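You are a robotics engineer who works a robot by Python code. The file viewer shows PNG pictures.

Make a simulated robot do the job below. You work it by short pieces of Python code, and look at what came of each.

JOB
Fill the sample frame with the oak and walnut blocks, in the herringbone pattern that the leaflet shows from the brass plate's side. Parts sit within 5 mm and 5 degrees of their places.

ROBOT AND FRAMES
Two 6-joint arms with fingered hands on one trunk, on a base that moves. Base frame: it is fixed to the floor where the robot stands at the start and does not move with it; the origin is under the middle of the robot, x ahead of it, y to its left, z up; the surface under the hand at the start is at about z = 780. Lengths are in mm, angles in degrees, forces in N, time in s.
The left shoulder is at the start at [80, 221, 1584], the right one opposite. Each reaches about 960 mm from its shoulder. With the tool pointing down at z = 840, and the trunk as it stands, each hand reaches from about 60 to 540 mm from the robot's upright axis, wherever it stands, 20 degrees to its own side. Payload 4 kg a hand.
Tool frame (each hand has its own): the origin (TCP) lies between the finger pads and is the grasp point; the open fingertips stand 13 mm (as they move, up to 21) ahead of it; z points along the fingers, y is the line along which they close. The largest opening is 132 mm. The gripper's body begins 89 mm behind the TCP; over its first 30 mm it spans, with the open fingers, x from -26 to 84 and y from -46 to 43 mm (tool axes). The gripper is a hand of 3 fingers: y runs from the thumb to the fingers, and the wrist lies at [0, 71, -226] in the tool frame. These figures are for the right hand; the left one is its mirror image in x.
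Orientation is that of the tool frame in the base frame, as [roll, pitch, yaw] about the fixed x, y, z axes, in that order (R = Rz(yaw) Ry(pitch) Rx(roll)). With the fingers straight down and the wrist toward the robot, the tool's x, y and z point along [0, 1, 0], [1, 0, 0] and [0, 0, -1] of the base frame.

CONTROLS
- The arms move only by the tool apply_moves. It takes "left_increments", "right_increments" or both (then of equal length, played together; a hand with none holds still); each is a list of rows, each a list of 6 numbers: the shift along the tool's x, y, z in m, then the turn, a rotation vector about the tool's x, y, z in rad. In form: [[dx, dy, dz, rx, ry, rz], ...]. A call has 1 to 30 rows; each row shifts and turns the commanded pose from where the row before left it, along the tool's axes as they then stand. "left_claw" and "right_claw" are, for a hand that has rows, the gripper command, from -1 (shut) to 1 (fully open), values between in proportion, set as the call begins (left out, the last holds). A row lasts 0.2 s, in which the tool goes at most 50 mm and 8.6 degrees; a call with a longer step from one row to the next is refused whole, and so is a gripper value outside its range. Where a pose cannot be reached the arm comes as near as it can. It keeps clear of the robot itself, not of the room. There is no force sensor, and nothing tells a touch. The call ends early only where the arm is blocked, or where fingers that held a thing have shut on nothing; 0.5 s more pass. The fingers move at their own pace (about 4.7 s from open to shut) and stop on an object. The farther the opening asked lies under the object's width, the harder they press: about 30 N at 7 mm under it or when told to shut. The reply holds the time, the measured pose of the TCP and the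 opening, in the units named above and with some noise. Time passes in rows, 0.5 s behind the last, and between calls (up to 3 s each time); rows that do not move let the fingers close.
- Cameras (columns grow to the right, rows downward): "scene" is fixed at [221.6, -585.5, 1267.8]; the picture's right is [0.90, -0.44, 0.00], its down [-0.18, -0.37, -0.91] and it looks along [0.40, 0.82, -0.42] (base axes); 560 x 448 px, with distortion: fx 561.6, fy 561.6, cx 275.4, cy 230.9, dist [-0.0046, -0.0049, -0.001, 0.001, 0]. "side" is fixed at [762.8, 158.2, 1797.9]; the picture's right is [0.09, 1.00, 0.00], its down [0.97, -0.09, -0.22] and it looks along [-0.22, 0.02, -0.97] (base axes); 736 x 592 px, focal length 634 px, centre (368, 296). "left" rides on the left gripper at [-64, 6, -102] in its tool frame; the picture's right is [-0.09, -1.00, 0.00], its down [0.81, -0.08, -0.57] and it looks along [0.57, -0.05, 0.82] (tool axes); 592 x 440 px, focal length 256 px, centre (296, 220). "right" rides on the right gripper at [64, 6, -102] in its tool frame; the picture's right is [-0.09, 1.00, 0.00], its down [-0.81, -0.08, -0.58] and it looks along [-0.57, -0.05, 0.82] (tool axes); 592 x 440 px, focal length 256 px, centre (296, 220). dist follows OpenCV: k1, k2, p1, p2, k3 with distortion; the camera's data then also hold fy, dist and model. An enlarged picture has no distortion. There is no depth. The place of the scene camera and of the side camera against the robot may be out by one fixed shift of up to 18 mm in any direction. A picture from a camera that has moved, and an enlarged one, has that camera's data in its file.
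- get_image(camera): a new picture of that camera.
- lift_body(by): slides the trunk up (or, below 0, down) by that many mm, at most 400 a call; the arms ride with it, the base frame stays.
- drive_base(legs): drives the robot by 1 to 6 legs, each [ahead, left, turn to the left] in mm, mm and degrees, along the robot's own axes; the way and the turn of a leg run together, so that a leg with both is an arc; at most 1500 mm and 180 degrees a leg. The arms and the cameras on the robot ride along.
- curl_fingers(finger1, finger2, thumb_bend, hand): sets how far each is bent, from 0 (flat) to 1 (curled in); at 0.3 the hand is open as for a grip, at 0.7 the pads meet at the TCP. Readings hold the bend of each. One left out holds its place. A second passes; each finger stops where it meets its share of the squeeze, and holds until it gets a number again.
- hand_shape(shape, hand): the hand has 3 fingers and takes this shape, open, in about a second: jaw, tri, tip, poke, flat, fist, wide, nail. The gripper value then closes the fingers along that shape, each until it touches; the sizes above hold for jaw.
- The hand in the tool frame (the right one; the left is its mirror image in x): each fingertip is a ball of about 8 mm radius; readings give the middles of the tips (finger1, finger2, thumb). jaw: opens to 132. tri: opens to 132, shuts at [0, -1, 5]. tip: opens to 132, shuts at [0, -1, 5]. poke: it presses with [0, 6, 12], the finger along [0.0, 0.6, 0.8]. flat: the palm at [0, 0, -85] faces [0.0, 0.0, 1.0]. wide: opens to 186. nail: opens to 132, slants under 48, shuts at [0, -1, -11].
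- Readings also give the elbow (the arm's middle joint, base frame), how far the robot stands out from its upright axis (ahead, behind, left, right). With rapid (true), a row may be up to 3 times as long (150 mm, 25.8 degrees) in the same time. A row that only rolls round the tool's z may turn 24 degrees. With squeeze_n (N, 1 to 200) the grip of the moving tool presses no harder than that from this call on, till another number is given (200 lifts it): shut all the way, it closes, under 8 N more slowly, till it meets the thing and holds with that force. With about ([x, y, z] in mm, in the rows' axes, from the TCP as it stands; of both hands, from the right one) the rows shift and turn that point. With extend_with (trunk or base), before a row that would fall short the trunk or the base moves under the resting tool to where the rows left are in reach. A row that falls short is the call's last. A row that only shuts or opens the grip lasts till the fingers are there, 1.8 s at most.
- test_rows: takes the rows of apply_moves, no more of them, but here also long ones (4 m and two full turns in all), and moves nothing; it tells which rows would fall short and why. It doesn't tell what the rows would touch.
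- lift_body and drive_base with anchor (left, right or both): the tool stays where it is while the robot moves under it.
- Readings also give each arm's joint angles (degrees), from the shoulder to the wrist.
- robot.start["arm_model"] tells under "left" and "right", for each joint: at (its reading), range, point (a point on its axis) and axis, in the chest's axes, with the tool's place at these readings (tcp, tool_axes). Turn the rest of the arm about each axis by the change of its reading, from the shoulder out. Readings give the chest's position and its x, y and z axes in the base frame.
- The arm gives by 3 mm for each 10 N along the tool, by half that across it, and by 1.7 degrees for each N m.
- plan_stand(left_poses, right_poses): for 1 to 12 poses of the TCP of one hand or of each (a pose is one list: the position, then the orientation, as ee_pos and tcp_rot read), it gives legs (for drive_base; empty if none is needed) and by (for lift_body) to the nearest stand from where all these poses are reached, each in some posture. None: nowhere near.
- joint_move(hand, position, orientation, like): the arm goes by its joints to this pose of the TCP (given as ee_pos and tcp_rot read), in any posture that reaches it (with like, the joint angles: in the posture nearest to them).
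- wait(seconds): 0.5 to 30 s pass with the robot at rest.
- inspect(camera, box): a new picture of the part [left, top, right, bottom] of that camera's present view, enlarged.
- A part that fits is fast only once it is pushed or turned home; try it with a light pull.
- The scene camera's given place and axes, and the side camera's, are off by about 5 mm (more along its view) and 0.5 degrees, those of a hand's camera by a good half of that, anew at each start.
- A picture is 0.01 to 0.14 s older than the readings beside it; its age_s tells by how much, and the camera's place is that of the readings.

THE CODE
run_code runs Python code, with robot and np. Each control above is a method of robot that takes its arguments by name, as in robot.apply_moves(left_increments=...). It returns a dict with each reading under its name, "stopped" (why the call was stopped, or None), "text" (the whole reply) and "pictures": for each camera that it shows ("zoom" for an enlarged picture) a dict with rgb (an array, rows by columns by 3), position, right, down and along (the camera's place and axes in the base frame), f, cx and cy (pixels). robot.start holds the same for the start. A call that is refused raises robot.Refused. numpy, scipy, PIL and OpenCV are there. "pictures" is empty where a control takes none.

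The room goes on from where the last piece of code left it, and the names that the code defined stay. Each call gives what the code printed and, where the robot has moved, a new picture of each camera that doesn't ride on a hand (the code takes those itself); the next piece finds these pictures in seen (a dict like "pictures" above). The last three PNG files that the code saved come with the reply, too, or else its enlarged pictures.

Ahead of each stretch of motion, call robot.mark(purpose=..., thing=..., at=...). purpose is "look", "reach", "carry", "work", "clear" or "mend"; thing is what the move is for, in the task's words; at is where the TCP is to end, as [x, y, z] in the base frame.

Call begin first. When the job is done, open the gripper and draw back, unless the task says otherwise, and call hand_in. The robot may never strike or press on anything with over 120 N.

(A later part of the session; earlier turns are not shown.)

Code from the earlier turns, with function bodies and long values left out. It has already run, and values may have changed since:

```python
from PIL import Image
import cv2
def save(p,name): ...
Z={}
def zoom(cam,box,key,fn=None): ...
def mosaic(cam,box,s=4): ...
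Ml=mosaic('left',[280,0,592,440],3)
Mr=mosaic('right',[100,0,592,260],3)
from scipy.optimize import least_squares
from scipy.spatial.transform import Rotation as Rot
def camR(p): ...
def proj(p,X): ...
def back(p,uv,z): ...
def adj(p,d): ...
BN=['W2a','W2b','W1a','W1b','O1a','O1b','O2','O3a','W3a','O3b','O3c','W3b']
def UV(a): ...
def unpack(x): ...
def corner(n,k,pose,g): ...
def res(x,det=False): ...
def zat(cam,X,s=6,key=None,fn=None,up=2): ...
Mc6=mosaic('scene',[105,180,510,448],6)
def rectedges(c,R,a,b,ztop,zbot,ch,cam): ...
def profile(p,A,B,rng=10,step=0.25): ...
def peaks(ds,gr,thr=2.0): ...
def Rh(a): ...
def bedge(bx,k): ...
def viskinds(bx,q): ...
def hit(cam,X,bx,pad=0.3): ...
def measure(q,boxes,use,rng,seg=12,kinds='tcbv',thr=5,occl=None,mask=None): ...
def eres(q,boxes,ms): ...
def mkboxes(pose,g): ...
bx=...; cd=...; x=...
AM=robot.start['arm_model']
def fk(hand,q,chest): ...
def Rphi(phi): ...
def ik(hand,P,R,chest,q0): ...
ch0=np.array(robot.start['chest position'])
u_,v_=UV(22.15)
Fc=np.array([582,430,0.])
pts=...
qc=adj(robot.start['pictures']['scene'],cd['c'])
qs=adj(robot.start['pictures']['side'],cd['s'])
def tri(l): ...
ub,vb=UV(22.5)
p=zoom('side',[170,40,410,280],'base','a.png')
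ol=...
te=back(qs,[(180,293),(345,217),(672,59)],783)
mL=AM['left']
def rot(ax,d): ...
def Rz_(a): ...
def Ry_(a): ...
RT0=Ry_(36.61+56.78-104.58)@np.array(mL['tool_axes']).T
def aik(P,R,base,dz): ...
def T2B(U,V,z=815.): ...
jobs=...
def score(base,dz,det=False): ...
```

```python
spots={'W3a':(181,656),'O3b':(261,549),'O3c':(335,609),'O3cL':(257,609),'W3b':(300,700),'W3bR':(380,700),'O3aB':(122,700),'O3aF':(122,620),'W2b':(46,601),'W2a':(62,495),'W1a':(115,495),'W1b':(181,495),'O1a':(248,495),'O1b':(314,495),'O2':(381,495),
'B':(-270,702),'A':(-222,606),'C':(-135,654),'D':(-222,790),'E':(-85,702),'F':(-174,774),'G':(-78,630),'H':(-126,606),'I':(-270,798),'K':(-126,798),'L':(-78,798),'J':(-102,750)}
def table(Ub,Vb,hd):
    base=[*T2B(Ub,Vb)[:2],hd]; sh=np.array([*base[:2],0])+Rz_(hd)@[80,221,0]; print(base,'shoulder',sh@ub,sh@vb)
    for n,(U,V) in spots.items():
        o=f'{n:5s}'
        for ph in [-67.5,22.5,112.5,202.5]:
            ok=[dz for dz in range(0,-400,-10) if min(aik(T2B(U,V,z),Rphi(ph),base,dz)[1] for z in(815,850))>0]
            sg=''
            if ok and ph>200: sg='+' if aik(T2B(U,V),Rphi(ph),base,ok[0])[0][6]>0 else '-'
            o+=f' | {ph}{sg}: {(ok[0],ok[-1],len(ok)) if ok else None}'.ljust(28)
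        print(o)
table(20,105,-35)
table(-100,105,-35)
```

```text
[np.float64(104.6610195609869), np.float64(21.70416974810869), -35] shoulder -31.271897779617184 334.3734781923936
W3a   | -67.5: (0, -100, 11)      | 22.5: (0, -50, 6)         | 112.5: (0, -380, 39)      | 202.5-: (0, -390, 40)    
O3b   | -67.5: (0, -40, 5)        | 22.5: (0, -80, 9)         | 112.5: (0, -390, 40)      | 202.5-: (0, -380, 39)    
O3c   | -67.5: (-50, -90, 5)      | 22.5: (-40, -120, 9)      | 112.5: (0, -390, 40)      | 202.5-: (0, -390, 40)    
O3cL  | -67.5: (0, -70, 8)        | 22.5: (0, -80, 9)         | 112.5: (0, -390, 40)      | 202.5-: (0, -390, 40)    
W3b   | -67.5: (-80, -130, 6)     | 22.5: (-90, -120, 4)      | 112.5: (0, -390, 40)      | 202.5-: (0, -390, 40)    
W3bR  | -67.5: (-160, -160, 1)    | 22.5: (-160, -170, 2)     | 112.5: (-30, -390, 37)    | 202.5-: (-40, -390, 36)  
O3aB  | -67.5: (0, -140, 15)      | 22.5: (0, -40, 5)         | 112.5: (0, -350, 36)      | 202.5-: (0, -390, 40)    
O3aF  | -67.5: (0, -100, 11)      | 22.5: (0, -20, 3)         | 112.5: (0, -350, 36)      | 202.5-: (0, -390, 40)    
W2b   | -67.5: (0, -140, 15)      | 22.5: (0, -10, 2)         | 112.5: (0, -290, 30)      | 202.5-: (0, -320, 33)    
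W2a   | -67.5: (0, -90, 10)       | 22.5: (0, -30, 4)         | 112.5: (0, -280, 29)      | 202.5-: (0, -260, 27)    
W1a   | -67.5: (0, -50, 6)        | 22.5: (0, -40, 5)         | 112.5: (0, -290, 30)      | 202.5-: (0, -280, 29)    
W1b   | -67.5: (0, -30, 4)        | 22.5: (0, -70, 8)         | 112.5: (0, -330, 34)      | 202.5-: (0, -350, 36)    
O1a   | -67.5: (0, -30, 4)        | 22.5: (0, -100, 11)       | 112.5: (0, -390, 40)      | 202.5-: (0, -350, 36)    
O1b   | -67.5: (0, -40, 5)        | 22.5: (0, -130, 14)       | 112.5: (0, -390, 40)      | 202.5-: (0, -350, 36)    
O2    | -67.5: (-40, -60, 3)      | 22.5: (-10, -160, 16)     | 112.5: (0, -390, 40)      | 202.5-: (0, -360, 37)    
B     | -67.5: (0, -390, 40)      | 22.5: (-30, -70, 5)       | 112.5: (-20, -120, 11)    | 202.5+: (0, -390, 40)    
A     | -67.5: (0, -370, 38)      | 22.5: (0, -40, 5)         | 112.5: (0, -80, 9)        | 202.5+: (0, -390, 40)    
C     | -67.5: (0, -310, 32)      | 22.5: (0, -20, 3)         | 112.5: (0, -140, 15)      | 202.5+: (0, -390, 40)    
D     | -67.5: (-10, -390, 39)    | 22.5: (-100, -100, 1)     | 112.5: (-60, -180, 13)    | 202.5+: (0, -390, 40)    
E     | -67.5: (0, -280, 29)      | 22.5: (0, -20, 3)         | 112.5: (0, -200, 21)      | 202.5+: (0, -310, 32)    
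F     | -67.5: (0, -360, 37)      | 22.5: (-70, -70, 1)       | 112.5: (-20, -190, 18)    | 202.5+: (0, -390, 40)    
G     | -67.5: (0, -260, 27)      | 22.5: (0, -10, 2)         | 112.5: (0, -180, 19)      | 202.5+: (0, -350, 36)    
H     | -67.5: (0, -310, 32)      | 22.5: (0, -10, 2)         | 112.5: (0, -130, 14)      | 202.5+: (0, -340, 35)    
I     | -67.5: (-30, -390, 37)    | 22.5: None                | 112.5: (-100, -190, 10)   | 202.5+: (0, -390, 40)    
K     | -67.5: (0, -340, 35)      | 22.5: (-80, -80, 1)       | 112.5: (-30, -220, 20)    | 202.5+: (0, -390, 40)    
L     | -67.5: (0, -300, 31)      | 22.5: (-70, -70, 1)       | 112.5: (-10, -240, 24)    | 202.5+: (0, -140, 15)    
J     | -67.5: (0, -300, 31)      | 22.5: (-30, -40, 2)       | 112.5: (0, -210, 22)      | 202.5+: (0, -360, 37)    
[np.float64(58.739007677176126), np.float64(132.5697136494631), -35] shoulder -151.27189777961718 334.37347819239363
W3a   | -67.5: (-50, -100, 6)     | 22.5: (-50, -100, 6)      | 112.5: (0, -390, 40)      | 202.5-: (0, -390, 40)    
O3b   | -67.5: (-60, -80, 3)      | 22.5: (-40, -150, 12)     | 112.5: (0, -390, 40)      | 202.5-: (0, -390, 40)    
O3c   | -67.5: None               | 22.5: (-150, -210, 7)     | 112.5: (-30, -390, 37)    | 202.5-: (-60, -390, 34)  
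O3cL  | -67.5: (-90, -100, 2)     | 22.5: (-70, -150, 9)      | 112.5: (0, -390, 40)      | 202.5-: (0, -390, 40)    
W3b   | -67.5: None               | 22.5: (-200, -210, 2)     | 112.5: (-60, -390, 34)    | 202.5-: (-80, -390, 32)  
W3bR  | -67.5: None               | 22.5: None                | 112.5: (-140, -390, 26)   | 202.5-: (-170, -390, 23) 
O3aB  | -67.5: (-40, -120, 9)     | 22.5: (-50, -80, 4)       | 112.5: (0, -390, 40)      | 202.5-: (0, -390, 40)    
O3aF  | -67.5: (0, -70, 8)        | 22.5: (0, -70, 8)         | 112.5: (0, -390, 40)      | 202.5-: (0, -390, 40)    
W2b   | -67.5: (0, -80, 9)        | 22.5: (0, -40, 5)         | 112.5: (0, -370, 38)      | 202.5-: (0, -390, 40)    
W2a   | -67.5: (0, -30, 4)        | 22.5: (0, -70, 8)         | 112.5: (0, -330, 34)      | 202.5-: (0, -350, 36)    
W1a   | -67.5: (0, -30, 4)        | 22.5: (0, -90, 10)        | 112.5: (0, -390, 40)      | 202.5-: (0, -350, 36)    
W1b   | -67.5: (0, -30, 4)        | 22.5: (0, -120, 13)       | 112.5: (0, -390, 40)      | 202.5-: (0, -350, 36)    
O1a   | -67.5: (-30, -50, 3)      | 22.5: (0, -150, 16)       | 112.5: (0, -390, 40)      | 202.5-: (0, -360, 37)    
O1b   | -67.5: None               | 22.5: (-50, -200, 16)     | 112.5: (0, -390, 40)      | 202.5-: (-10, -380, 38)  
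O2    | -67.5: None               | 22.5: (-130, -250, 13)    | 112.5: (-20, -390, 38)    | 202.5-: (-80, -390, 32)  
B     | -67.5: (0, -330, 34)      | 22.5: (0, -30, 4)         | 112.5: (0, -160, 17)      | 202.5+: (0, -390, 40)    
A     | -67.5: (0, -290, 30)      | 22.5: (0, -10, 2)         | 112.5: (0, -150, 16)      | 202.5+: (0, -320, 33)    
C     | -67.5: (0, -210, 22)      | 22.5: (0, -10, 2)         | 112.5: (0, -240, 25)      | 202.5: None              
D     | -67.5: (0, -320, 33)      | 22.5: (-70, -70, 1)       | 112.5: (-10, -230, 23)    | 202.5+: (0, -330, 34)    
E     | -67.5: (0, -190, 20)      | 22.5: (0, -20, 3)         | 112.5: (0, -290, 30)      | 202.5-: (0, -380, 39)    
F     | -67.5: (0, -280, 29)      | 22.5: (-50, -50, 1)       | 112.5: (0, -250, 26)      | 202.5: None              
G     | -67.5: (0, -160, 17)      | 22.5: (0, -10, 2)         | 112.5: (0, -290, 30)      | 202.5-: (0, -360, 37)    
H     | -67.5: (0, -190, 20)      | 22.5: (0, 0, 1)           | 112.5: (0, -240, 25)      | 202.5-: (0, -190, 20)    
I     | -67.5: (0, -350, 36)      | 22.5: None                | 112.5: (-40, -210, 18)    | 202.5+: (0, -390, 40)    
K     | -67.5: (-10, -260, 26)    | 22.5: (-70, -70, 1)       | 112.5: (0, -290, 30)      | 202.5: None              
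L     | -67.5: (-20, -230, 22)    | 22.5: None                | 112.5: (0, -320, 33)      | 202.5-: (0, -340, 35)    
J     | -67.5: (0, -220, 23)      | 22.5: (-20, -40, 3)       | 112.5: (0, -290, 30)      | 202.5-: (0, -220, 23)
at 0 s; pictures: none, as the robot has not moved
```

```python
jobs={'B':[((181,656,22.5),(-270,702,22.5)),((181,656,22.5),(-270,702,202.5))],
'A':[((261,549,112.5),(-222,606,112.5))],
'C':[((250,609,22.5),(-126,654,202.5))],
'D':[((376,700,-157.5),(-222,786,-67.5))],
'E':[((122,612,112.5),(-78,702,202.5))],
'F':[((46,601,-62),(-174,774,-67.5)),((46,601,117),(-174,774,112.5))],
'G':[((62,495,22.5),(-78,630,202.5)),((62,462,112.5),(-78,597,112.5))],
'H':[((181,495,22.5),(-126,606,202.5))],
'I':[((314,495,22.5),(-270,798,-67.5))],
'K':[((115,495,112.5),(-126,798,112.5)),((115,495,22.5),(-126,798,202.5))],
'L':[((248,495,112.5),(-78,798,202.5))],
'J':[((381,495,22.5),(-102,750,112.5)),((381,495,112.5),(-102,750,202.5))]}
for hd in [-30,-35]:
  for Vb in [90,100,110]:
    best=max((score([*T2B(Ub,Vb)[:2],hd],dz),Ub,dz) for Ub in range(-20,140,10) for dz in range(-80,1,5)); print(hd,Vb,best)
    if Vb==100: print(score([*T2B(best[1],Vb)[:2],hd],best[2],True))
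ql=adj(Z['leg'],cd['c'])
for z in [755,745]: X=back(ql,(37,100),z); print(X,X@ub,X@vb)
for V in [413,440]:
    for uv in [(72,208),(88,280),(122,441)]:
        d=back(ql,uv,0)-ql['position']; X=ql['position']+d*(V-ql['position']@vb)/(d@vb); print(V,X[2].round(),(X@ub).round())
```

```text
-30 90 (4.9, 50, -60)
-30 100 (5.4, 60, -55)
{'B': [[5.4, 3.1], [5.4, 14.4]], 'A': [[31.3, 9.5]], 'C': [[8.6, 28.5]], 'D': [[9.8, 11.8]], 'E': [[31.8, 11.5]], 'F': [[16.7, 15.7], [33.3, 6.5]], 'G': [[0.4, 17.6], [33.1, 18.5]], 'H': [[6.1, 25.9]], 'I': [[14.4, 5.8]], 'K': [[37.9, 6.0], [2.7, 18.0]], 'L': [[34.3, 7.6]], 'J': [[15.4, 16.2], [26.4, 14.8]]}
-30 110 (6.0, 50, -45)
-35 90 (5.2, 30, -55)
-35 100 (5.0, 30, -45)
{'B': [[7.8, 3.1], [7.8, 10.0]], 'A': [[30.0, 5.0]], 'C': [[11.3, 27.1]], 'D': [[6.4, 11.4]], 'E': [[30.9, 9.5]], 'F': [[17.0, 15.1], [32.5, 6.4]], 'G': [[2.6, 15.3], [33.1, 20.7]], 'H': [[8.6, 22.5]], 'I': [[17.1, 5.5]], 'K': [[36.9, 5.7], [5.0, 17.0]], 'L': [[32.9, 5.9]], 'J': [[12.8, 15.8], [24.6, 13.4]]}
-35 110 (4.0, 30, -35)
[217.69 558.98 755.  ] -433.12341246583827 415.03249832558123
[217.4  581.18 745.  ] -453.7482459081959 423.2562520048536
413 623.0 -397.0
413 518.0 -395.0
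413 249.0 -398.0
440 582.0 -462.0
440 470.0 -461.0
440 184.0 -464.0
at 0 s; pictures: none, as the robot has not moved
```

```python
robot.mark(purpose='reach',thing='long walnut block',at=[675,88,860])
r=robot.drive_base(legs=[[115,12,-30]]); print(r['text']); last=r
```

```text
t: 2.8
left_ee_pos: [854.7, -192.6, 1053.2]
left_tcp_rot: [151.5, 0.1, 59.9]
left_finger_gap: 131.9
left_shape: jaw
left_bend: [0.3, 0.3, 0.3]
left_fingertips: [[-12.3, 73.8, 5.1], [12.5, 73.9, 4.4], [0.4, -75.3, 3.8]]
left_joint angles: [0.0, 36.7, 0.0, 56.6, 0.0, -104.6, 0.0]
left_elbow: [513.1, 5.1, 1307.5]
right_ee_pos: [649.2, -409.2, 1075.0]
right_tcp_rot: [-179.9, 0.1, 59.8]
right_finger_gap: 131.9
right_shape: jaw
right_bend: [0.3, 0.3, 0.3]
right_fingertips: [[11.7, 73.9, 4.9], [-12.1, 73.9, 5.3], [-0.3, -75.0, 4.1]]
right_joint angles: [-13.2, 59.6, 0.0, 15.9, 9.2, -114.3, 14.0]
right_elbow: [399.0, -351.4, 1428.7]
trunk travel left (down, up): [-836.0, 4.0]
robot x, y, heading: [115.6, -19.9, -30.2]
stands out: [807.0, 290.0, 294.0, 306.0]
chest position: [119.6, -19.1, 1583.1]
chest axes: [[0.8645, -0.5026, -0.0034], [0.5026, 0.8645, -0.0006], [0.0032, -0.0012, 1.0]]
at 3 s; pictures: scene, side
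```

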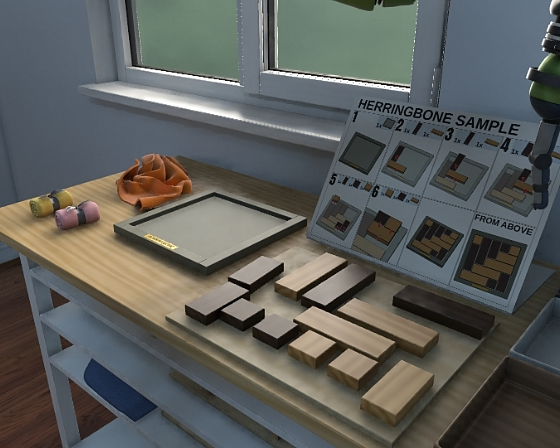

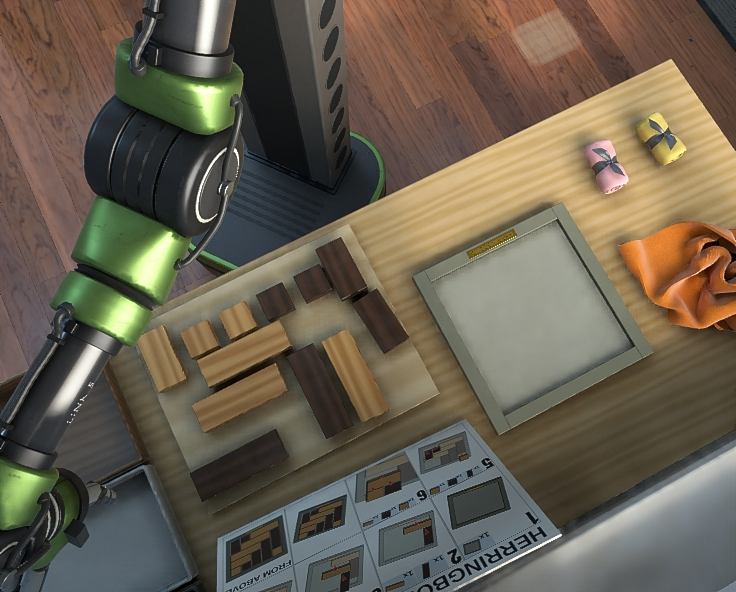

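```python
Ms6b=mosaic('side',[130,190,660,520],6)
Ml1=mosaic('left',[0,0,592,440],2); rd1=last; save(Ml1,'a.png')
def pose_of(r,h='left'): return np.array(r[h+'_ee_pos'],float),Rot.from_euler('xyz',r[h+'_tcp_rot'],degrees=True).as_matrix()
def rows_from(P0,R0,poses):
    rows=[]
    for P,R in poses:
        rows.append([*(R0.T@(P-P0)/1000),*Rot.from_matrix(R0.T@R).as_rotvec()]); P0,R0=P,R
    return [[float(v) for v in r] for r in rows]
def split(R):
    # R = Rphi(phi) @ small tilt (tool axes)
    z=R[:,2]; ax=np.cross([0,0,-1.],z); s_=np.linalg.norm(ax); ang=np.arctan2(s_,-z[2])
    T=Rot.from_rotvec(ax/s_*ang).as_matrix() if s_>1e-9 else np.eye(3)
    R0=T.T@R; phi=np.degrees(np.arctan2(R0[1,1],R0[0,1]))
    return phi,Rot.from_matrix(Rphi(phi).T@R).as_rotvec()
def path(P0,R0,via,P1,R1,dphi=None,vmax=42,wmax=8.0,r0=0.0,r1=1.0,acc=14,vend=6,rad=40):
    """rounded polyline; the turn runs between fractions r0..r1 of the way"""
    pts=[np.array(p,float) for p in [P0,*via,P1]]; d=[pts[0]]
    for i in range(1,len(pts)-1):
        a,b,c=pts[i-1:i+2]; la,lc=np.linalg.norm(a-b),np.linalg.norm(c-b)
        A=b+(a-b)*min(rad/la,0.5); C=b+(c-b)*min(rad/lc,0.5)
        d+=[(1-t)**2*A+2*t*(1-t)*b+t*t*C for t in np.linspace(0,1,12)]
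    d.append(pts[-1]); d=np.array(d); sd=np.r_[0,np.cumsum(np.linalg.norm(np.diff(d,axis=0),axis=1))]+np.arange(len(d))*1e-9
    f=np.linspace(0,1,600); Pf=np.stack([np.interp(f*sd[-1],sd,d[:,k]) for k in range(3)],1)
    p0,t0=split(R0); p1,t1=split(R1); dp=(p1-p0+180)%360-180
    if dphi is not None: dp+=360*round((dphi-dp)/360)
    w=np.clip((f-r0)/(r1-r0),0,1); w=0.6*w+0.4*w*w*(3-2*w)
    tot=np.hypot(dp,np.degrees(np.linalg.norm(t1-t0)))
    cost=np.r_[0,np.cumsum(np.maximum(np.linalg.norm(np.diff(Pf,axis=0),axis=1),np.diff(w)*tot*vmax/wmax))]+f*1e-9
    for n in range(1,200):
        st=np.minimum(np.minimum(vend+acc*np.arange(n),vend+acc*np.arange(n)[::-1]),vmax)
        if st.sum()>=cost[-1]: break
    ff=np.interp(np.cumsum(st)/st.sum()*cost[-1],cost,f); out=[]
    for a in ff:
        ww=np.interp(a,f,w); out.append((np.array([np.interp(a,f,Pf[:,k]) for k in range(3)]),Rphi(p0+dp*ww)@Rot.from_rotvec(t0+(t1-t0)*ww).as_matrix()))
    return out
BASE=list(last['robot x, y, heading'])
P,R=pose_of(last)
tgt=np.array([675,84,865.])-5*ub
ps=path(P,R,[tgt+[10,-30,40]],tgt,Rphi(22.5))
for p_,r_ in ps:
    q,m=aik(p_,r_,BASE,-50); print(p_,q,round(m,1))
print(robot.test_rows(left_increments=rows_from(P,R,ps))['text'])
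```

```text
[ 851.85 -188.42 1050.74] [   0.35   36.34    0.     64.42    0.19 -112.73    0.26] 2.3
[ 842.34 -174.51 1042.53] [   0.95   34.09    0.     67.03    0.47 -114.04    1.51] 1.0
[ 826.18 -150.84 1028.57] [   2.05   30.7     0.     70.62    1.22 -116.12    4.21] -1.1
[ 806.21 -121.61 1011.32] [   3.63   27.06    0.     73.89    2.68 -118.43    8.35] -3.4
[786.24 -92.38 994.08] [   5.58   23.86    0.     76.17    4.77 -120.39   13.03] -5.4
[766.27 -63.16 976.84] [   7.99   20.97    0.     77.71    7.39 -121.92   17.83] -6.9
[746.31 -33.93 959.59] [  10.9    18.25    0.     78.71   10.31 -122.95   22.31] -8.0
[726.34  -4.7  942.35] [  14.33   15.64    0.     79.3    13.2  -123.49   26.03] -8.5
[706.37  24.53 925.11] [  18.23   13.12    0.     79.52   15.69 -123.61   28.6 ] -8.6
[687.85  53.3  905.73] [  22.48   11.01    0.     78.68   17.35 -122.98   29.58] -8.0
[677.87  74.28 884.12] [  25.87   10.46    0.     75.41   17.84 -120.97   29.  ] -6.0
[674.19  85.31 869.41] [  27.7    10.71    0.     72.39   17.82 -119.2    28.19] -4.2
[673.09  88.62 865.  ] [  28.24   10.81    0.     71.45   17.76 -118.64   27.88] -3.6
every row is in reach
left fingertips at the last pose, as now bent (base frame): [[745.0, 106.0, 860.0], [736.0, 128.0, 860.0], [603.0, 60.0, 861.0]]
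at 3 s; pictures: scene, side, a.png
```

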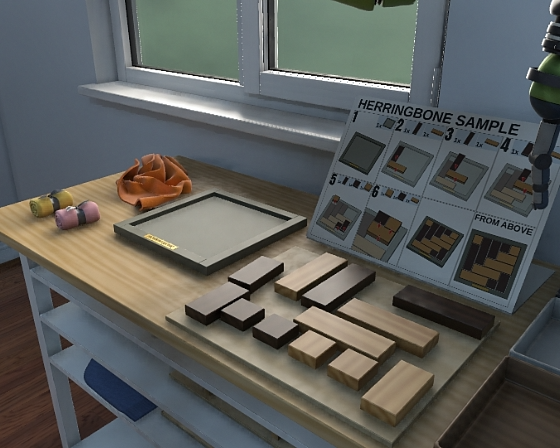

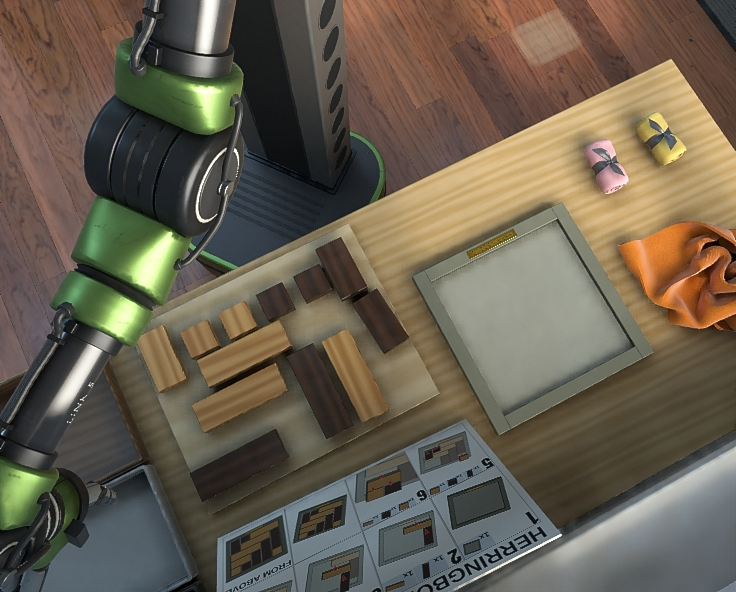

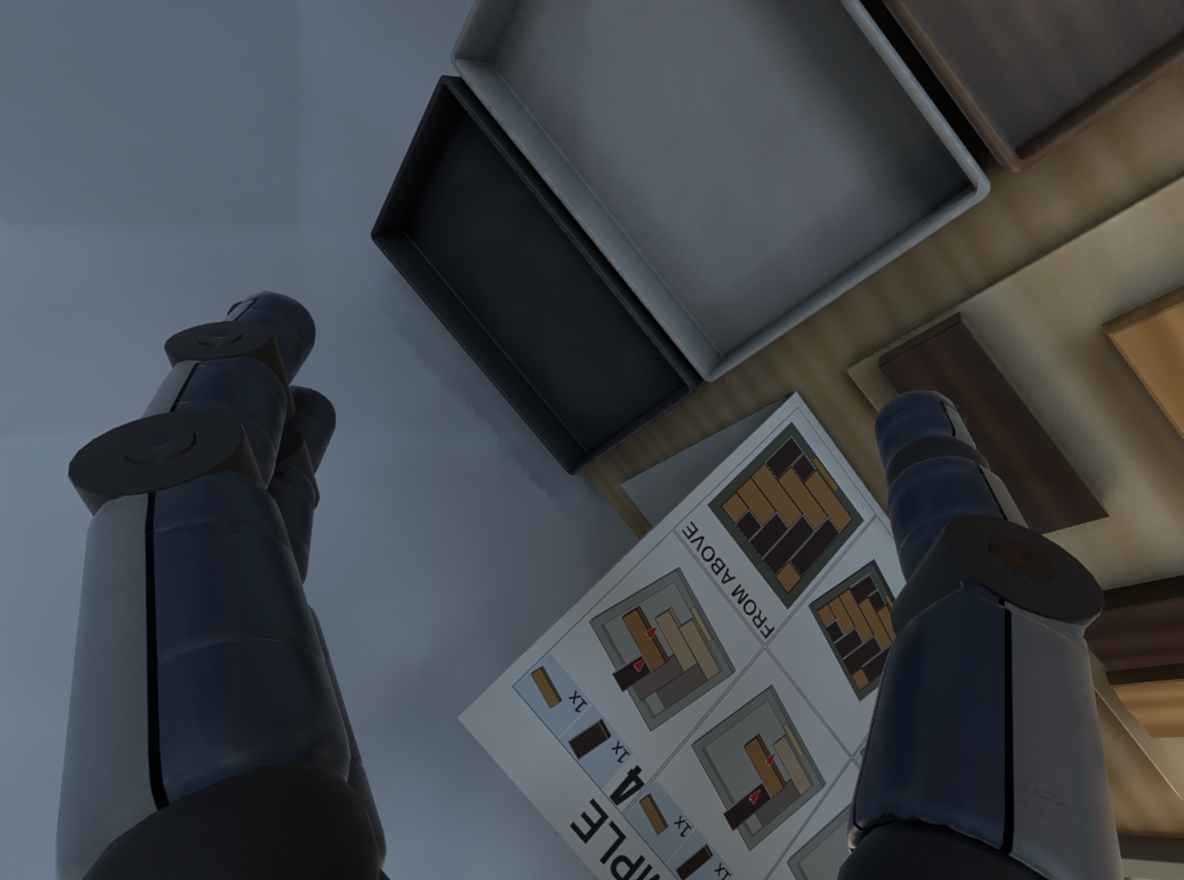

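```python
def brief(r):
    P,R=pose_of(r); ph,t=split(R)
    print('t',r['t'],'stop',r['stopped'],'P',P,'phi %.2f'%ph,'tilt',np.degrees(t),'gap',r['left_finger_gap'],'tips',r['left_fingertips'],'q',r['left_joint angles'],'chest z',r['chest position'][2])
cmd=list(pose_of(last))
def play(ps,claw=None,show=True,**kw):
    global last,cmd
    rows=rows_from(cmd[0],cmd[1],ps)
    for i in range(0,len(rows),30):
        a=dict(kw)
        if claw is not None and i==0: a['left_claw']=float(claw)
        last=robot.apply_moves(left_increments=rows[i:i+30],**a)
        if last['stopped']:
            print(last['text']); cmd=list(pose_of(last)); raise RuntimeError('stopped')
    cmd=[ps[-1][0].copy(),ps[-1][1].copy()]
    if show:
        brief(last); P,R=pose_of(last); print('  err',P-cmd[0],np.degrees(Rot.from_matrix(R@cmd[1].T).as_rotvec()))
    return last
robot.mark(purpose='reach',thing='long walnut block',at=[float(v) for v in tgt])
last=robot.hand_shape(shape='wide',hand='left'); brief(last)
play(ps,claw=158/93-1)
print(last['text'][:200], list(last['pictures']))
Ml2=mosaic('left',[0,0,592,440],2); rd2=last; save(Ml2,'a.png')
zat('scene',tgt+[0,0,-10],s=3,fn='b.png')
```

```text
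t 3.7 stop None P [ 855.2 -193.1 1052.9] phi -30.17 tilt [-28.5  -0.1   0. ] gap 185.4 tips [[-11.6, 101.1, -12.1], [11.1, 101.6, -11.6], [0.4, -101.3, -14.3]] q [0.0, 36.7, 0.0, 56.6, 0.0, -104.5, 0.0] chest z 1583.1
t 7.6 stop None P [671.9  88.9 865.1] phi 22.40 tilt [-0.1  0.1 -0. ] gap 158.9 tips [[-11.4, 87.1, -3.1], [12.1, 86.9, -2.1], [0.6, -88.0, -3.3]] q [28.0, 13.5, 0.0, 59.7, 16.3, -109.6, 25.0] chest z 1584.4
  err [-1.19  0.28  0.1 ] [ 0.13 -0.05 -0.1 ]
t: 7.6
left_ee_pos: [671.9, 88.9, 865.1]
left_tcp_rot: [179.9, -0.1, 112.4]
left_finger_gap: 158.9
left_shape: wide
left_bend: [0.18, 0.18, 0.31]
left_fingertips: [[-11.4, 87.1, -3.1], [12.1, 86.9, -2 []
at 8 s; pictures: scene, side, a.png, b.png
```

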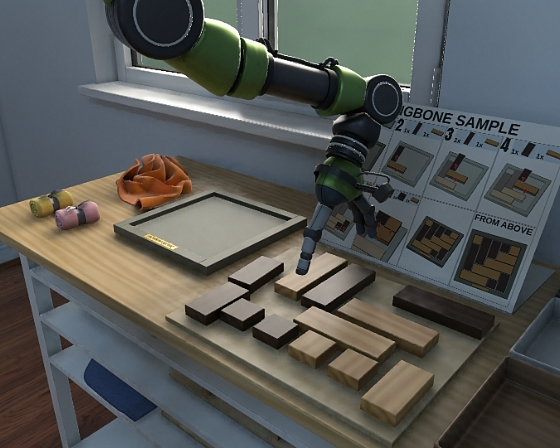

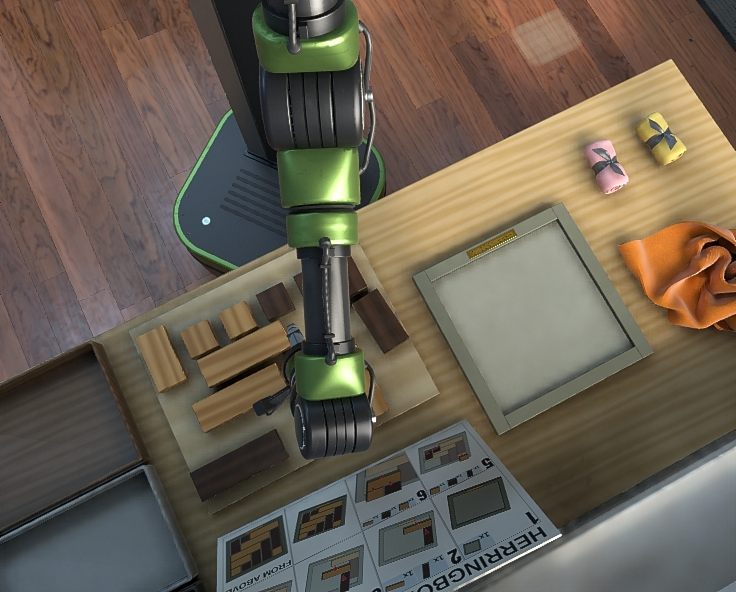

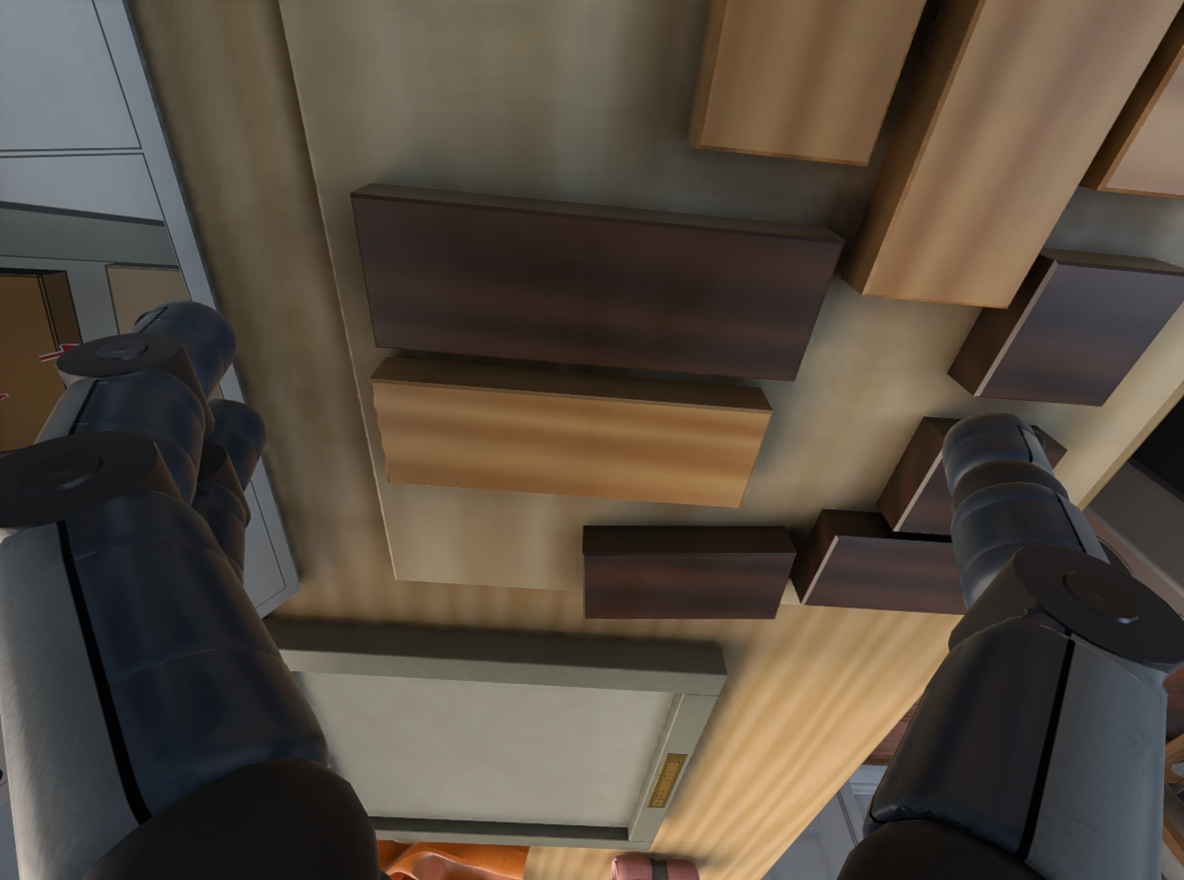

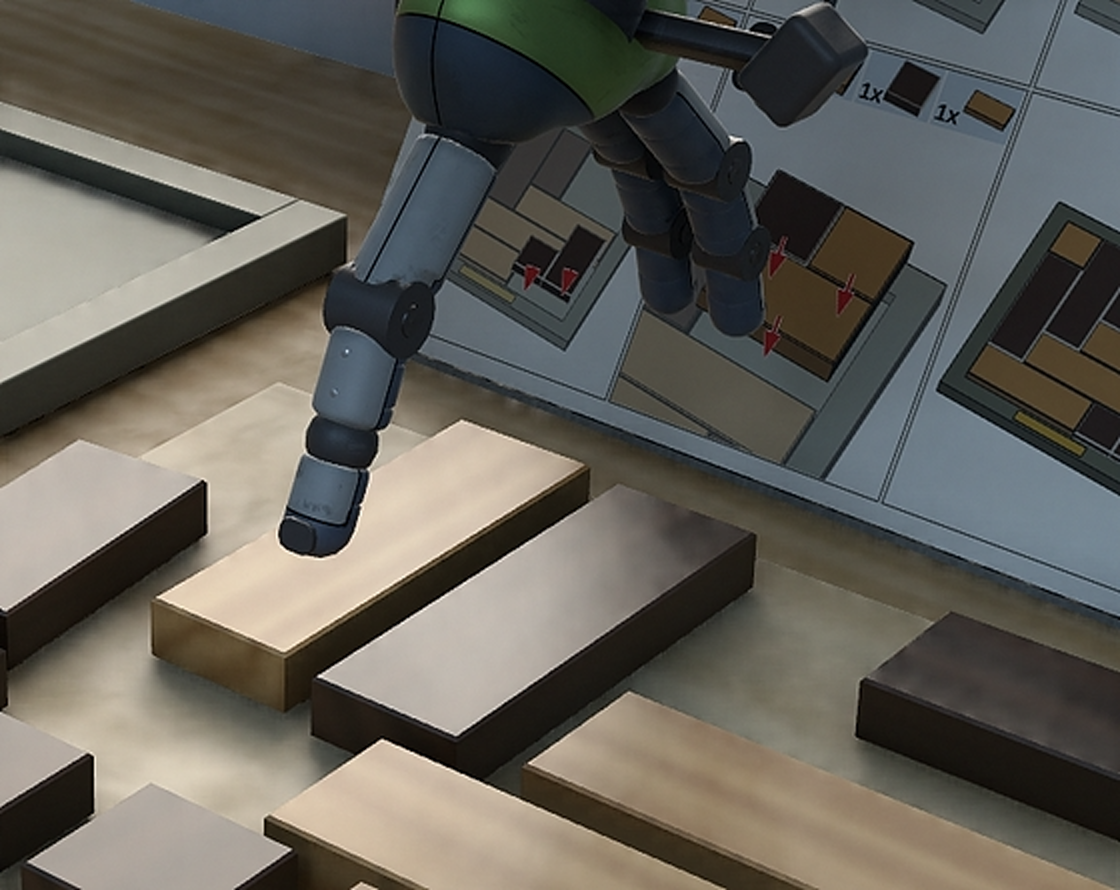

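```python
def locate(img,boxes,use,d0=None,rngs=(14,7,4,2,1.5),occl=None,kinds='tcbv',verbose=True):
    d=np.zeros(6) if d0 is None else np.array(d0,float); di=d.copy()
    for j,rng in enumerate(rngs):
        ms=measure(adj(img,d),boxes,use,rng,occl=occl if occl is not None else [n for n in boxes if n in BN],thr=10 if rng>5 else 5,kinds=kinds)
        d=least_squares(lambda d:np.r_[eres(adj(img,d),boxes,ms)/max(0.4,rng/4),(d-di)/[5,5,5,1,1,1]],d,loss='cauchy').x
    e=eres(adj(img,d),boxes,ms)
    if verbose: print('locate',len(ms),'med',np.median(np.abs(e)).round(2),d)
    return d
def overlay(q,boxes,use,fn,extra=None,k=1):
    im=cv2.resize(q['rgb'],None,fx=k,fy=k).copy()
    for n in use:
        for kk in viskinds(boxes[n],q):
            E=bedge(boxes[n],kk)
            for t in np.linspace(0,1,max(3,int(np.linalg.norm(E[1]-E[0])/4))):
                X=E[0]+(E[1]-E[0])*t
                if (X-q['position'])@q['along']<20: continue
                u=proj(q,X)*k-0.5
                if abs(u).max()<1e4: cv2.circle(im,(int(u[0]*16),int(u[1]*16)),14,(0,255,0),-1,cv2.LINE_AA,4)
    for X,r_ in (extra or []):
        for u in proj(q,ballrim(q,X,r_))*k-0.5: cv2.circle(im,(int(u[0]*16),int(u[1]*16)),14,(255,0,0),-1,cv2.LINE_AA,4)
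    Image.fromarray(im).save(fn)
def ballrim(q,X,r_,n=40):
    d=X-q['position']; D=np.linalg.norm(d); d=d/D; a=np.cross(d,[0.3,0.5,0.8]); a/=np.linalg.norm(a); b=np.cross(d,a)
    th=np.linspace(0,2*np.pi,n,endpoint=False); rr=r_*D/np.sqrt(D*D-r_*r_)
    return X+rr*(np.cos(th)[:,None]*a+np.sin(th)[:,None]*b)
d2=locate(Ml2,bx,list(bx))
overlay(adj(Ml2,d2),bx,list(bx),'a.png')
d1=locate(Ml1,bx,list(bx))
for M_,rd,d in[(Ml,robot.start,cd['l']),(Ml1,rd1,d1),(Ml2,rd2,d2)]:
    P,R=pose_of(rd); print(R.T@(M_['position']-P),R.T@d[:3],R.T@d[3:])
```

```text
locate 332 med 0.22 [-1.28  2.35 -0.9   0.11 -0.2  -0.16]
locate 45 med 0.1 [ 0.59  2.61  0.27 -0.1  -0.62 -0.2 ]
[ -62.1     5.19 -102.07] [0.1  0.93 0.89] [-0.18  0.    0.09]
[ -64.17    4.68 -102.13] [ 2.55 -0.57 -0.62] [-0.59  0.1   0.29]
[ -63.8     7.12 -102.  ] [ 2.66 -0.29  0.9 ] [-0.22  0.02  0.16]
at 8 s; pictures: a.png
```

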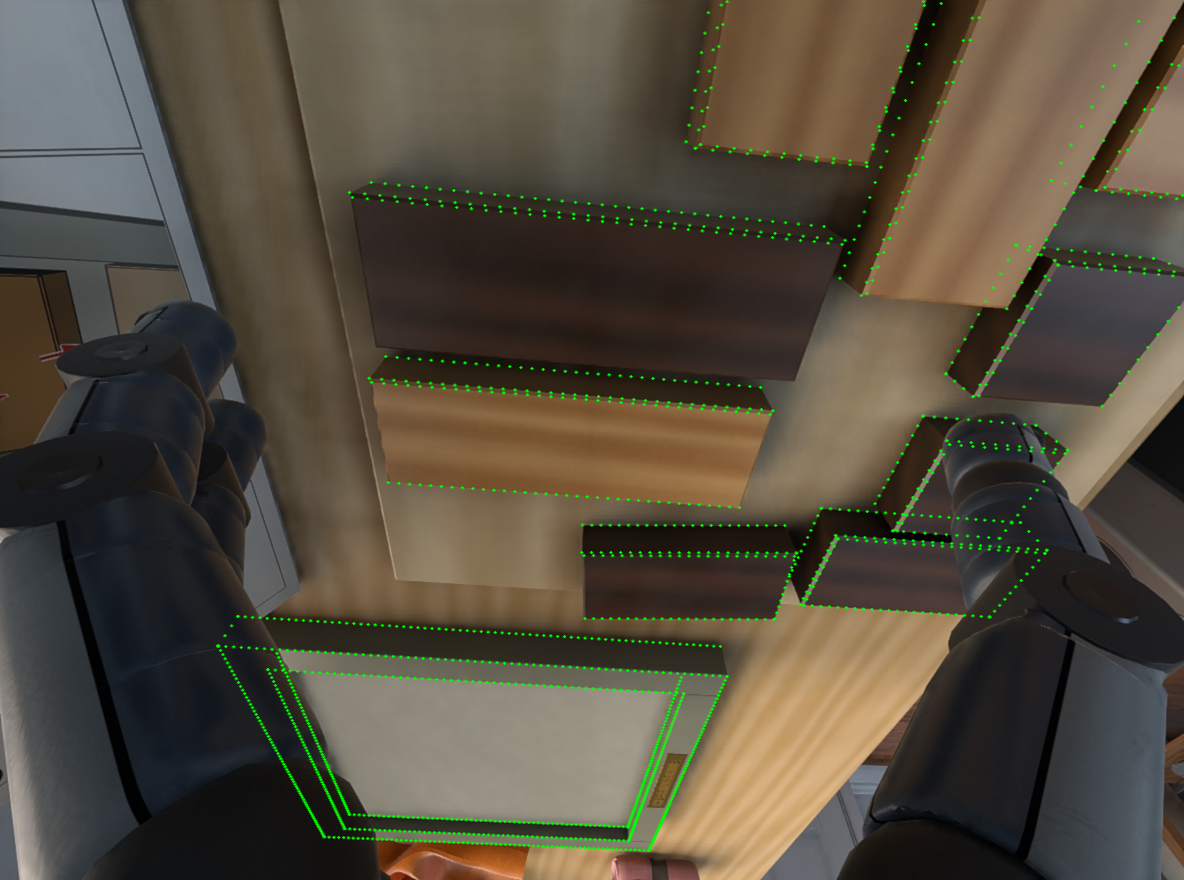

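```python
for M_,rd in[(Ml,robot.start),(Ml1,rd1),(Ml2,rd2)]:
    P,R=pose_of(rd); print((R.T@camR(M_)).T.round(4).tolist())
RTC=Rot.from_matrix([pose_of(rd)[1].T@camR(M_) for M_,rd in[(Ml,robot.start),(Ml1,rd1),(Ml2,rd2)]]).mean().as_matrix()
PTC=np.array([-63.5,5.8,-102.1])
def toolfromcam(p):
    R=camR(p)@RTC.T; return p['position']-R@PTC,R
P,R=toolfromcam(Ml2); print(P-cmd[0],split(R))
tips=P+np.array(last['left_fingertips'])@R.T
ims=[]
for cam,dd in[('left',np.zeros(6)),('scene',cd['c'])]:
    row=[]
    for i in [0,2]:
        z=zat(cam,tips[i]-dd[:3]*0,s=4 if cam=='left' else 6)
        overlay(adj(z,dd),bx,[],'t.jpg',extra=[(t,8) for t in tips]); row.append(np.array(Image.open('t.jpg'))[:440,:560])
    ims.append(np.hstack(row))
Image.fromarray(np.vstack(ims)).save('a.png')
```

```text
[[-0.0928, -0.9957, 0.0], [0.8151, -0.0759, -0.5744], [0.5719, -0.0533, 0.8186]]
[[-0.0906, -0.9959, 0.0014], [0.8142, -0.0749, -0.5757], [0.5735, -0.0511, 0.8176]]
[[-0.0934, -0.9956, 0.0007], [0.8146, -0.0768, -0.5749], [0.5724, -0.0532, 0.8182]]
[ 0.09  0.46 -0.01] (np.float64(22.466854729072246), array([-0.,  0., -0.]))
at 8 s; pictures: a.png
```

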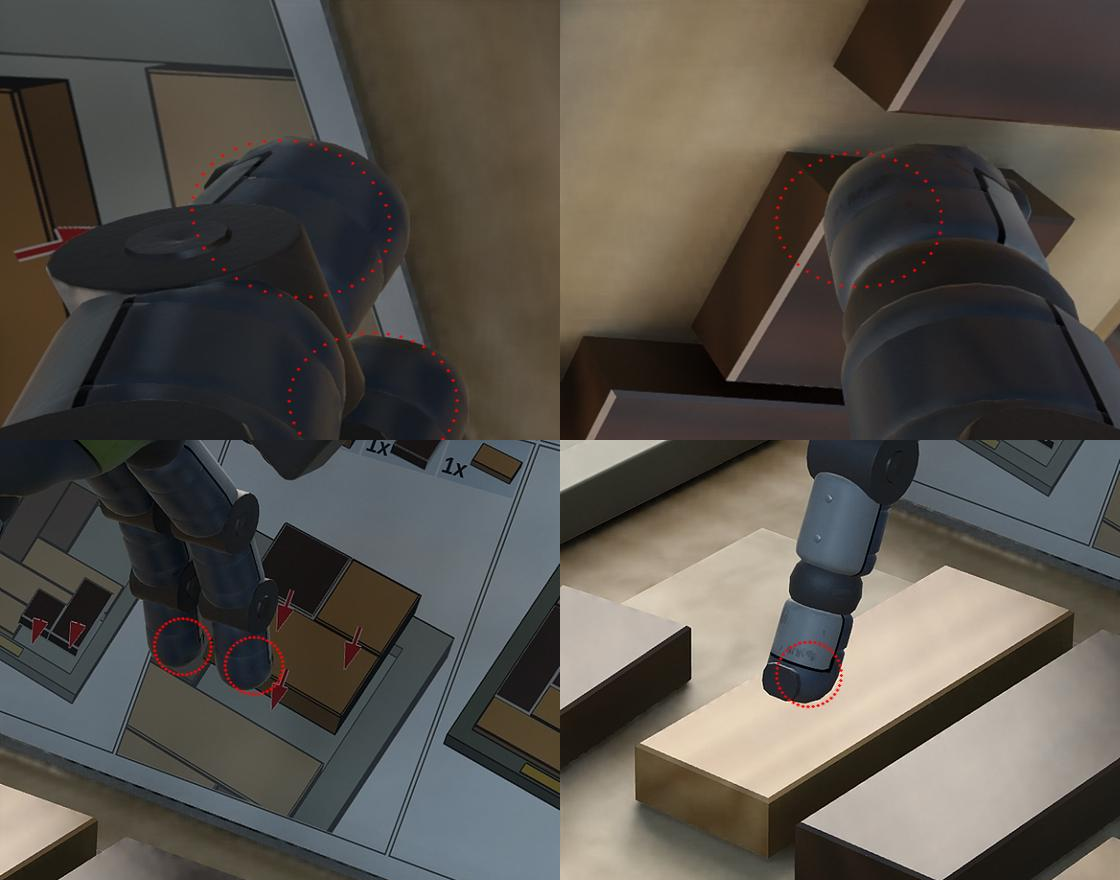

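```python
zl=[zat('left',tips[i],s=4) for i in (0,2)]; zc=[zat('scene',tips[i],s=6) for i in (0,2)]
zs=zat('side',tips[2],s=6)
qa=[adj(z,d2) for z in zl]; qb=[adj(z,cd['c']) for z in zc]
pl=[proj(zl[0],tips[0])+[18,-2],proj(zl[0],tips[1])+[11,2],proj(zl[1],tips[2])+[49,-7]]
T=[tri([(qa[0],pl[0]),(qb[0],(247,220))]),tri([(qa[0],pl[1]),(qb[0],(175,200))]),tri([(qa[1],pl[2]),(qb[1],(245,228))])]
for t,t0 in zip(T,tips): print(t,t-t0,R.T@(t-t0))
ims=[]
for q in [qa[0],qa[1],qb[0],qb[1],adj(zs,cd['s'])]:
    overlay(q,bx,[],'t.jpg',extra=[(t,8) for t in T]); im=np.array(Image.open('t.jpg')); h,w=im.shape[:2]; ims.append(im[h//2-150:h//2+150,w//2-200:w//2+200])
ims.append(ims[0]*0)
Image.fromarray(cv2.resize(np.vstack([np.hstack(ims[:3]),np.hstack(ims[3:])]),None,fx=1.4,fy=1.4)).save('a.png')
```

```text
[753.38 109.47 872.05] [-4.64 -2.36  3.82] [-0.4  -5.18 -3.83]
[745.06 131.75 870.75] [-3.8  -1.72  3.48] [-0.13 -4.16 -3.49]
[590.17  54.97 870.48] [-1.45 -1.03  2.35] [-0.4  -1.73 -2.35]
at 8 s; pictures: a.png
```

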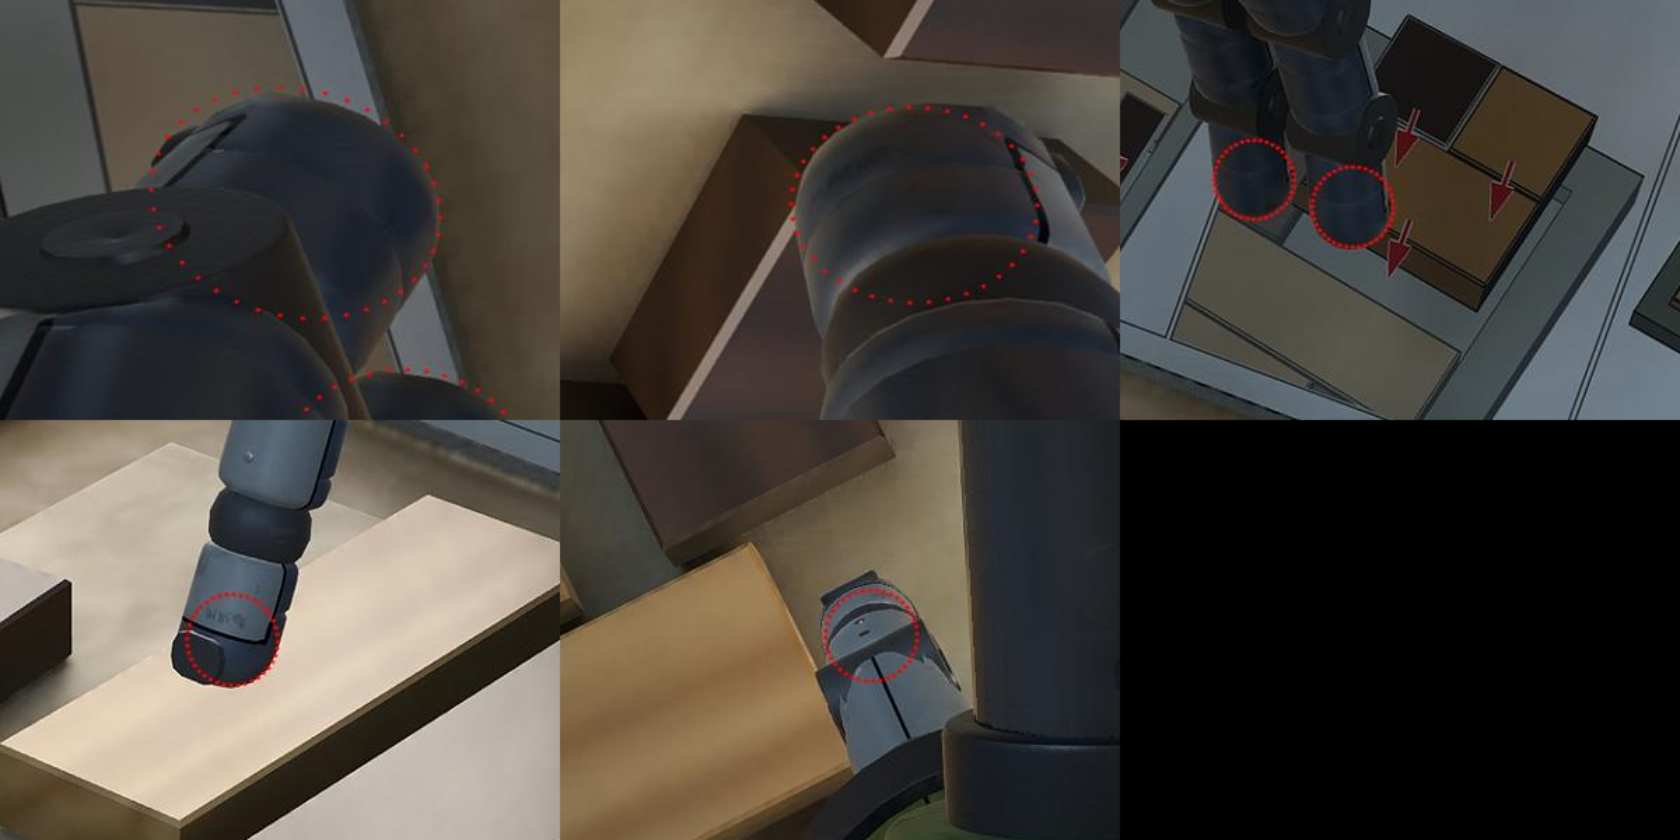

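```python
def handadj(img,he):
    R=camR(img)@RTC.T
    return np.r_[R@he[:3],R@he[3:]]
tipobs=[(zl[0],pl[0],0,'l'),(zl[0],pl[1],1,'l'),(zl[1],pl[2],2,'l'),(zc[0],np.array([247,220]),0,'c'),(zc[0],np.array([175,200]),1,'c'),(zc[1],np.array([245,228]),2,'c')]
tipsT=np.array([[-12,87,-2.6],[12,87,-2.6],[0,-88,-3.5]])
views=[('c',Mc6,cd['c']),('s',Ms6b,cd['s']),('l',Ml,cd['l']),('r',Mr,cd['r']),('l1',Ml1,d1),('l2',Ml2,d2)]
y=np.r_[x,d1,d2,np.zeros(6)]; yi=y.copy(); nx=len(x)
def unp(y):
    pose,g,cd=unpack(y[:nx]); cd['l1']=y[nx:nx+6]; cd['l2']=y[nx+6:nx+12]; return pose,g,cd,y[nx+12:]
for fixcell in [None,48,48]:
    pose,g,cd,he=unp(y); bx=mkboxes(pose,g)
    MS={c:measure(adj(M_,cd[c]),bx,list(bx),1.8,occl=BN) for c,M_,_ in views}
    def r3(y):
        pose,g,cd,he=unp(y); bx=mkboxes(pose,g)
        r=[np.arcsinh(eres(adj(M_,cd[c]),bx,MS[c])/0.3)*0.5 for c,M_,_ in views]
        r+=[(cd['c'][:3]+cd['s'][:3])/24,(cd['c'][:3]-cd['s'][:3])/14,cd['c'][3:]/0.5,cd['s'][3:]/0.5,cd['r'][:3]/2.5,cd['r'][3:]/0.3,he[:3]/2.5,he[3:]/0.3]
        for c,M_ in[('l',Ml),('l1',Ml1),('l2',Ml2)]: r.append((cd[c]-handadj(M_,he))/[.4,.4,.4,.05,.05,.05])
        P,R=toolfromcam(Ml2)
        for z,uv,i,c in tipobs: r.append((proj(adj(z,cd['l2' if c=='l' else 'c']),P+R@tipsT[i])-uv)/(6 if c=='l' else 2.5))
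        if fixcell: r.append([((g['L3']-g['W'])/2-fixcell)/0.005])
        r.append((y-yi)/100)
        return np.concatenate(r)
    sol=least_squares(r3,y,max_nfev=40,x_scale='jac'); y=sol.x
    pose,g,cd,he=unp(y); bx=mkboxes(pose,g)
    print(sol.cost,{c:(len(MS[c]),round(float(np.median(np.abs(eres(adj(M_,cd[c]),bx,MS[c])))),2)) for c,M_,_ in views},{k:round(float(v),2) for k,v in g.items()})
    print('he',he,[cd[c]-handadj(M_,he) for c,M_ in[('l',Ml),('l1',Ml1),('l2',Ml2)]])
for n in pose: print(n,pose[n])
print(cd)
Image.new('RGB',(8,8)).save('a.png')
```

```text
159.82116011252924 {'c': (703, 0.13), 's': (619, 0.08), 'l': (224, 0.18), 'r': (151, 0.07), 'l1': (45, 0.11), 'l2': (335, 0.23)} {'W': 47.48, 'L2': 95.51, 'L3': 143.55, 'zt': 807.47, 'zb': 789.34, 'ztab': 782.64, 'zf': 801.38, 'zfl': 791.23, 'Fo': 283.72, 'Fi': 241.32, 'Bu': 397.17, 'Bv': 318.95}
he [ 1.76  2.93  2.73 -0.24 -0.04  0.4 ] [array([ 0.22, -0.48,  0.3 , -0.05,  0.02,  0.01]), array([ 0.51,  0.17, -0.1 , -0.01, -0.05, -0.03]), array([-0.54, -0.08,  0.03,  0.03,  0.04, -0.01])]
146.39358253516903 {'c': (710, 0.11), 's': (622, 0.09), 'l': (227, 0.14), 'r': (145, 0.07), 'l1': (45, 0.09), 'l2': (334, 0.23)} {'W': 47.47, 'L2': 95.47, 'L3': 143.47, 'zt': 807.58, 'zb': 789.47, 'ztab': 782.81, 'zf': 801.35, 'zfl': 791.21, 'Fo': 284.06, 'Fi': 241.47, 'Bu': 397.17, 'Bv': 318.95}
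he [ 1.64  2.85  2.69 -0.24 -0.04  0.42] [array([ 0.27, -0.65,  0.36, -0.03,  0.01,  0.  ]), array([ 0.47,  0.29, -0.16, -0.03, -0.05, -0.04]), array([-0.53,  0.01,  0.01,  0.02,  0.05,  0.  ])]
161.01695225138096 {'c': (710, 0.11), 's': (645, 0.1), 'l': (227, 0.12), 'r': (145, 0.07), 'l1': (45, 0.1), 'l2': (335, 0.22)} {'W': 47.47, 'L2': 95.47, 'L3': 143.47, 'zt': 807.59, 'zb': 789.47, 'ztab': 782.82, 'zf': 801.33, 'zfl': 791.2, 'Fo': 284.1, 'Fi': 241.39, 'Bu': 397.17, 'Bv': 318.95}
he [ 1.66  2.86  2.7  -0.24 -0.05  0.42] [array([ 0.28, -0.65,  0.35, -0.03,  0.01,  0.  ]), array([ 0.47,  0.3 , -0.16, -0.03, -0.05, -0.04]), array([-0.53, -0.  ,  0.02,  0.03,  0.05,  0.  ])]
W2a [484.35 134.1   22.21]
W2b [576.53 189.74  27.51]
W1a [504.87  85.73  22.28]
W1b [530.15  24.07  22.29]
O1a [555.46 -37.55  22.25]
O1b [580.71 -99.19  22.23]
O2 [ 605.94 -160.83   22.26]
O3a [659.36 141.5   22.23]
W3a [678.28  84.78  22.29]
O3b [609.82 -29.48  22.28]
O3c [678.35 -39.25  22.09]
W3b [779.58 -44.9   22.22]
Fo [586.17 433.49  21.89]
B [623.07  25.03  22.62]
{'c': array([ 6.76,  2.94,  0.75,  0.11,  0.46, -0.59]), 's': array([-1.79, -9.63,  4.16,  0.24, -0.09, -0.12]), 'l': array([ 4.09,  1.01, -0.66,  0.12, -0.22, -0.39]), 'r': array([ 0.55, -0.14,  0.46,  0.12, -0.07,  0.03]), 'l1': array([ 4.59, -0.18, -1.17, -0.01, -0.33, -0.42]), 'l2': array([ 1.48,  2.63, -2.67,  0.07, -0.18, -0.41])}
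at 8 s; pictures: a.png
```

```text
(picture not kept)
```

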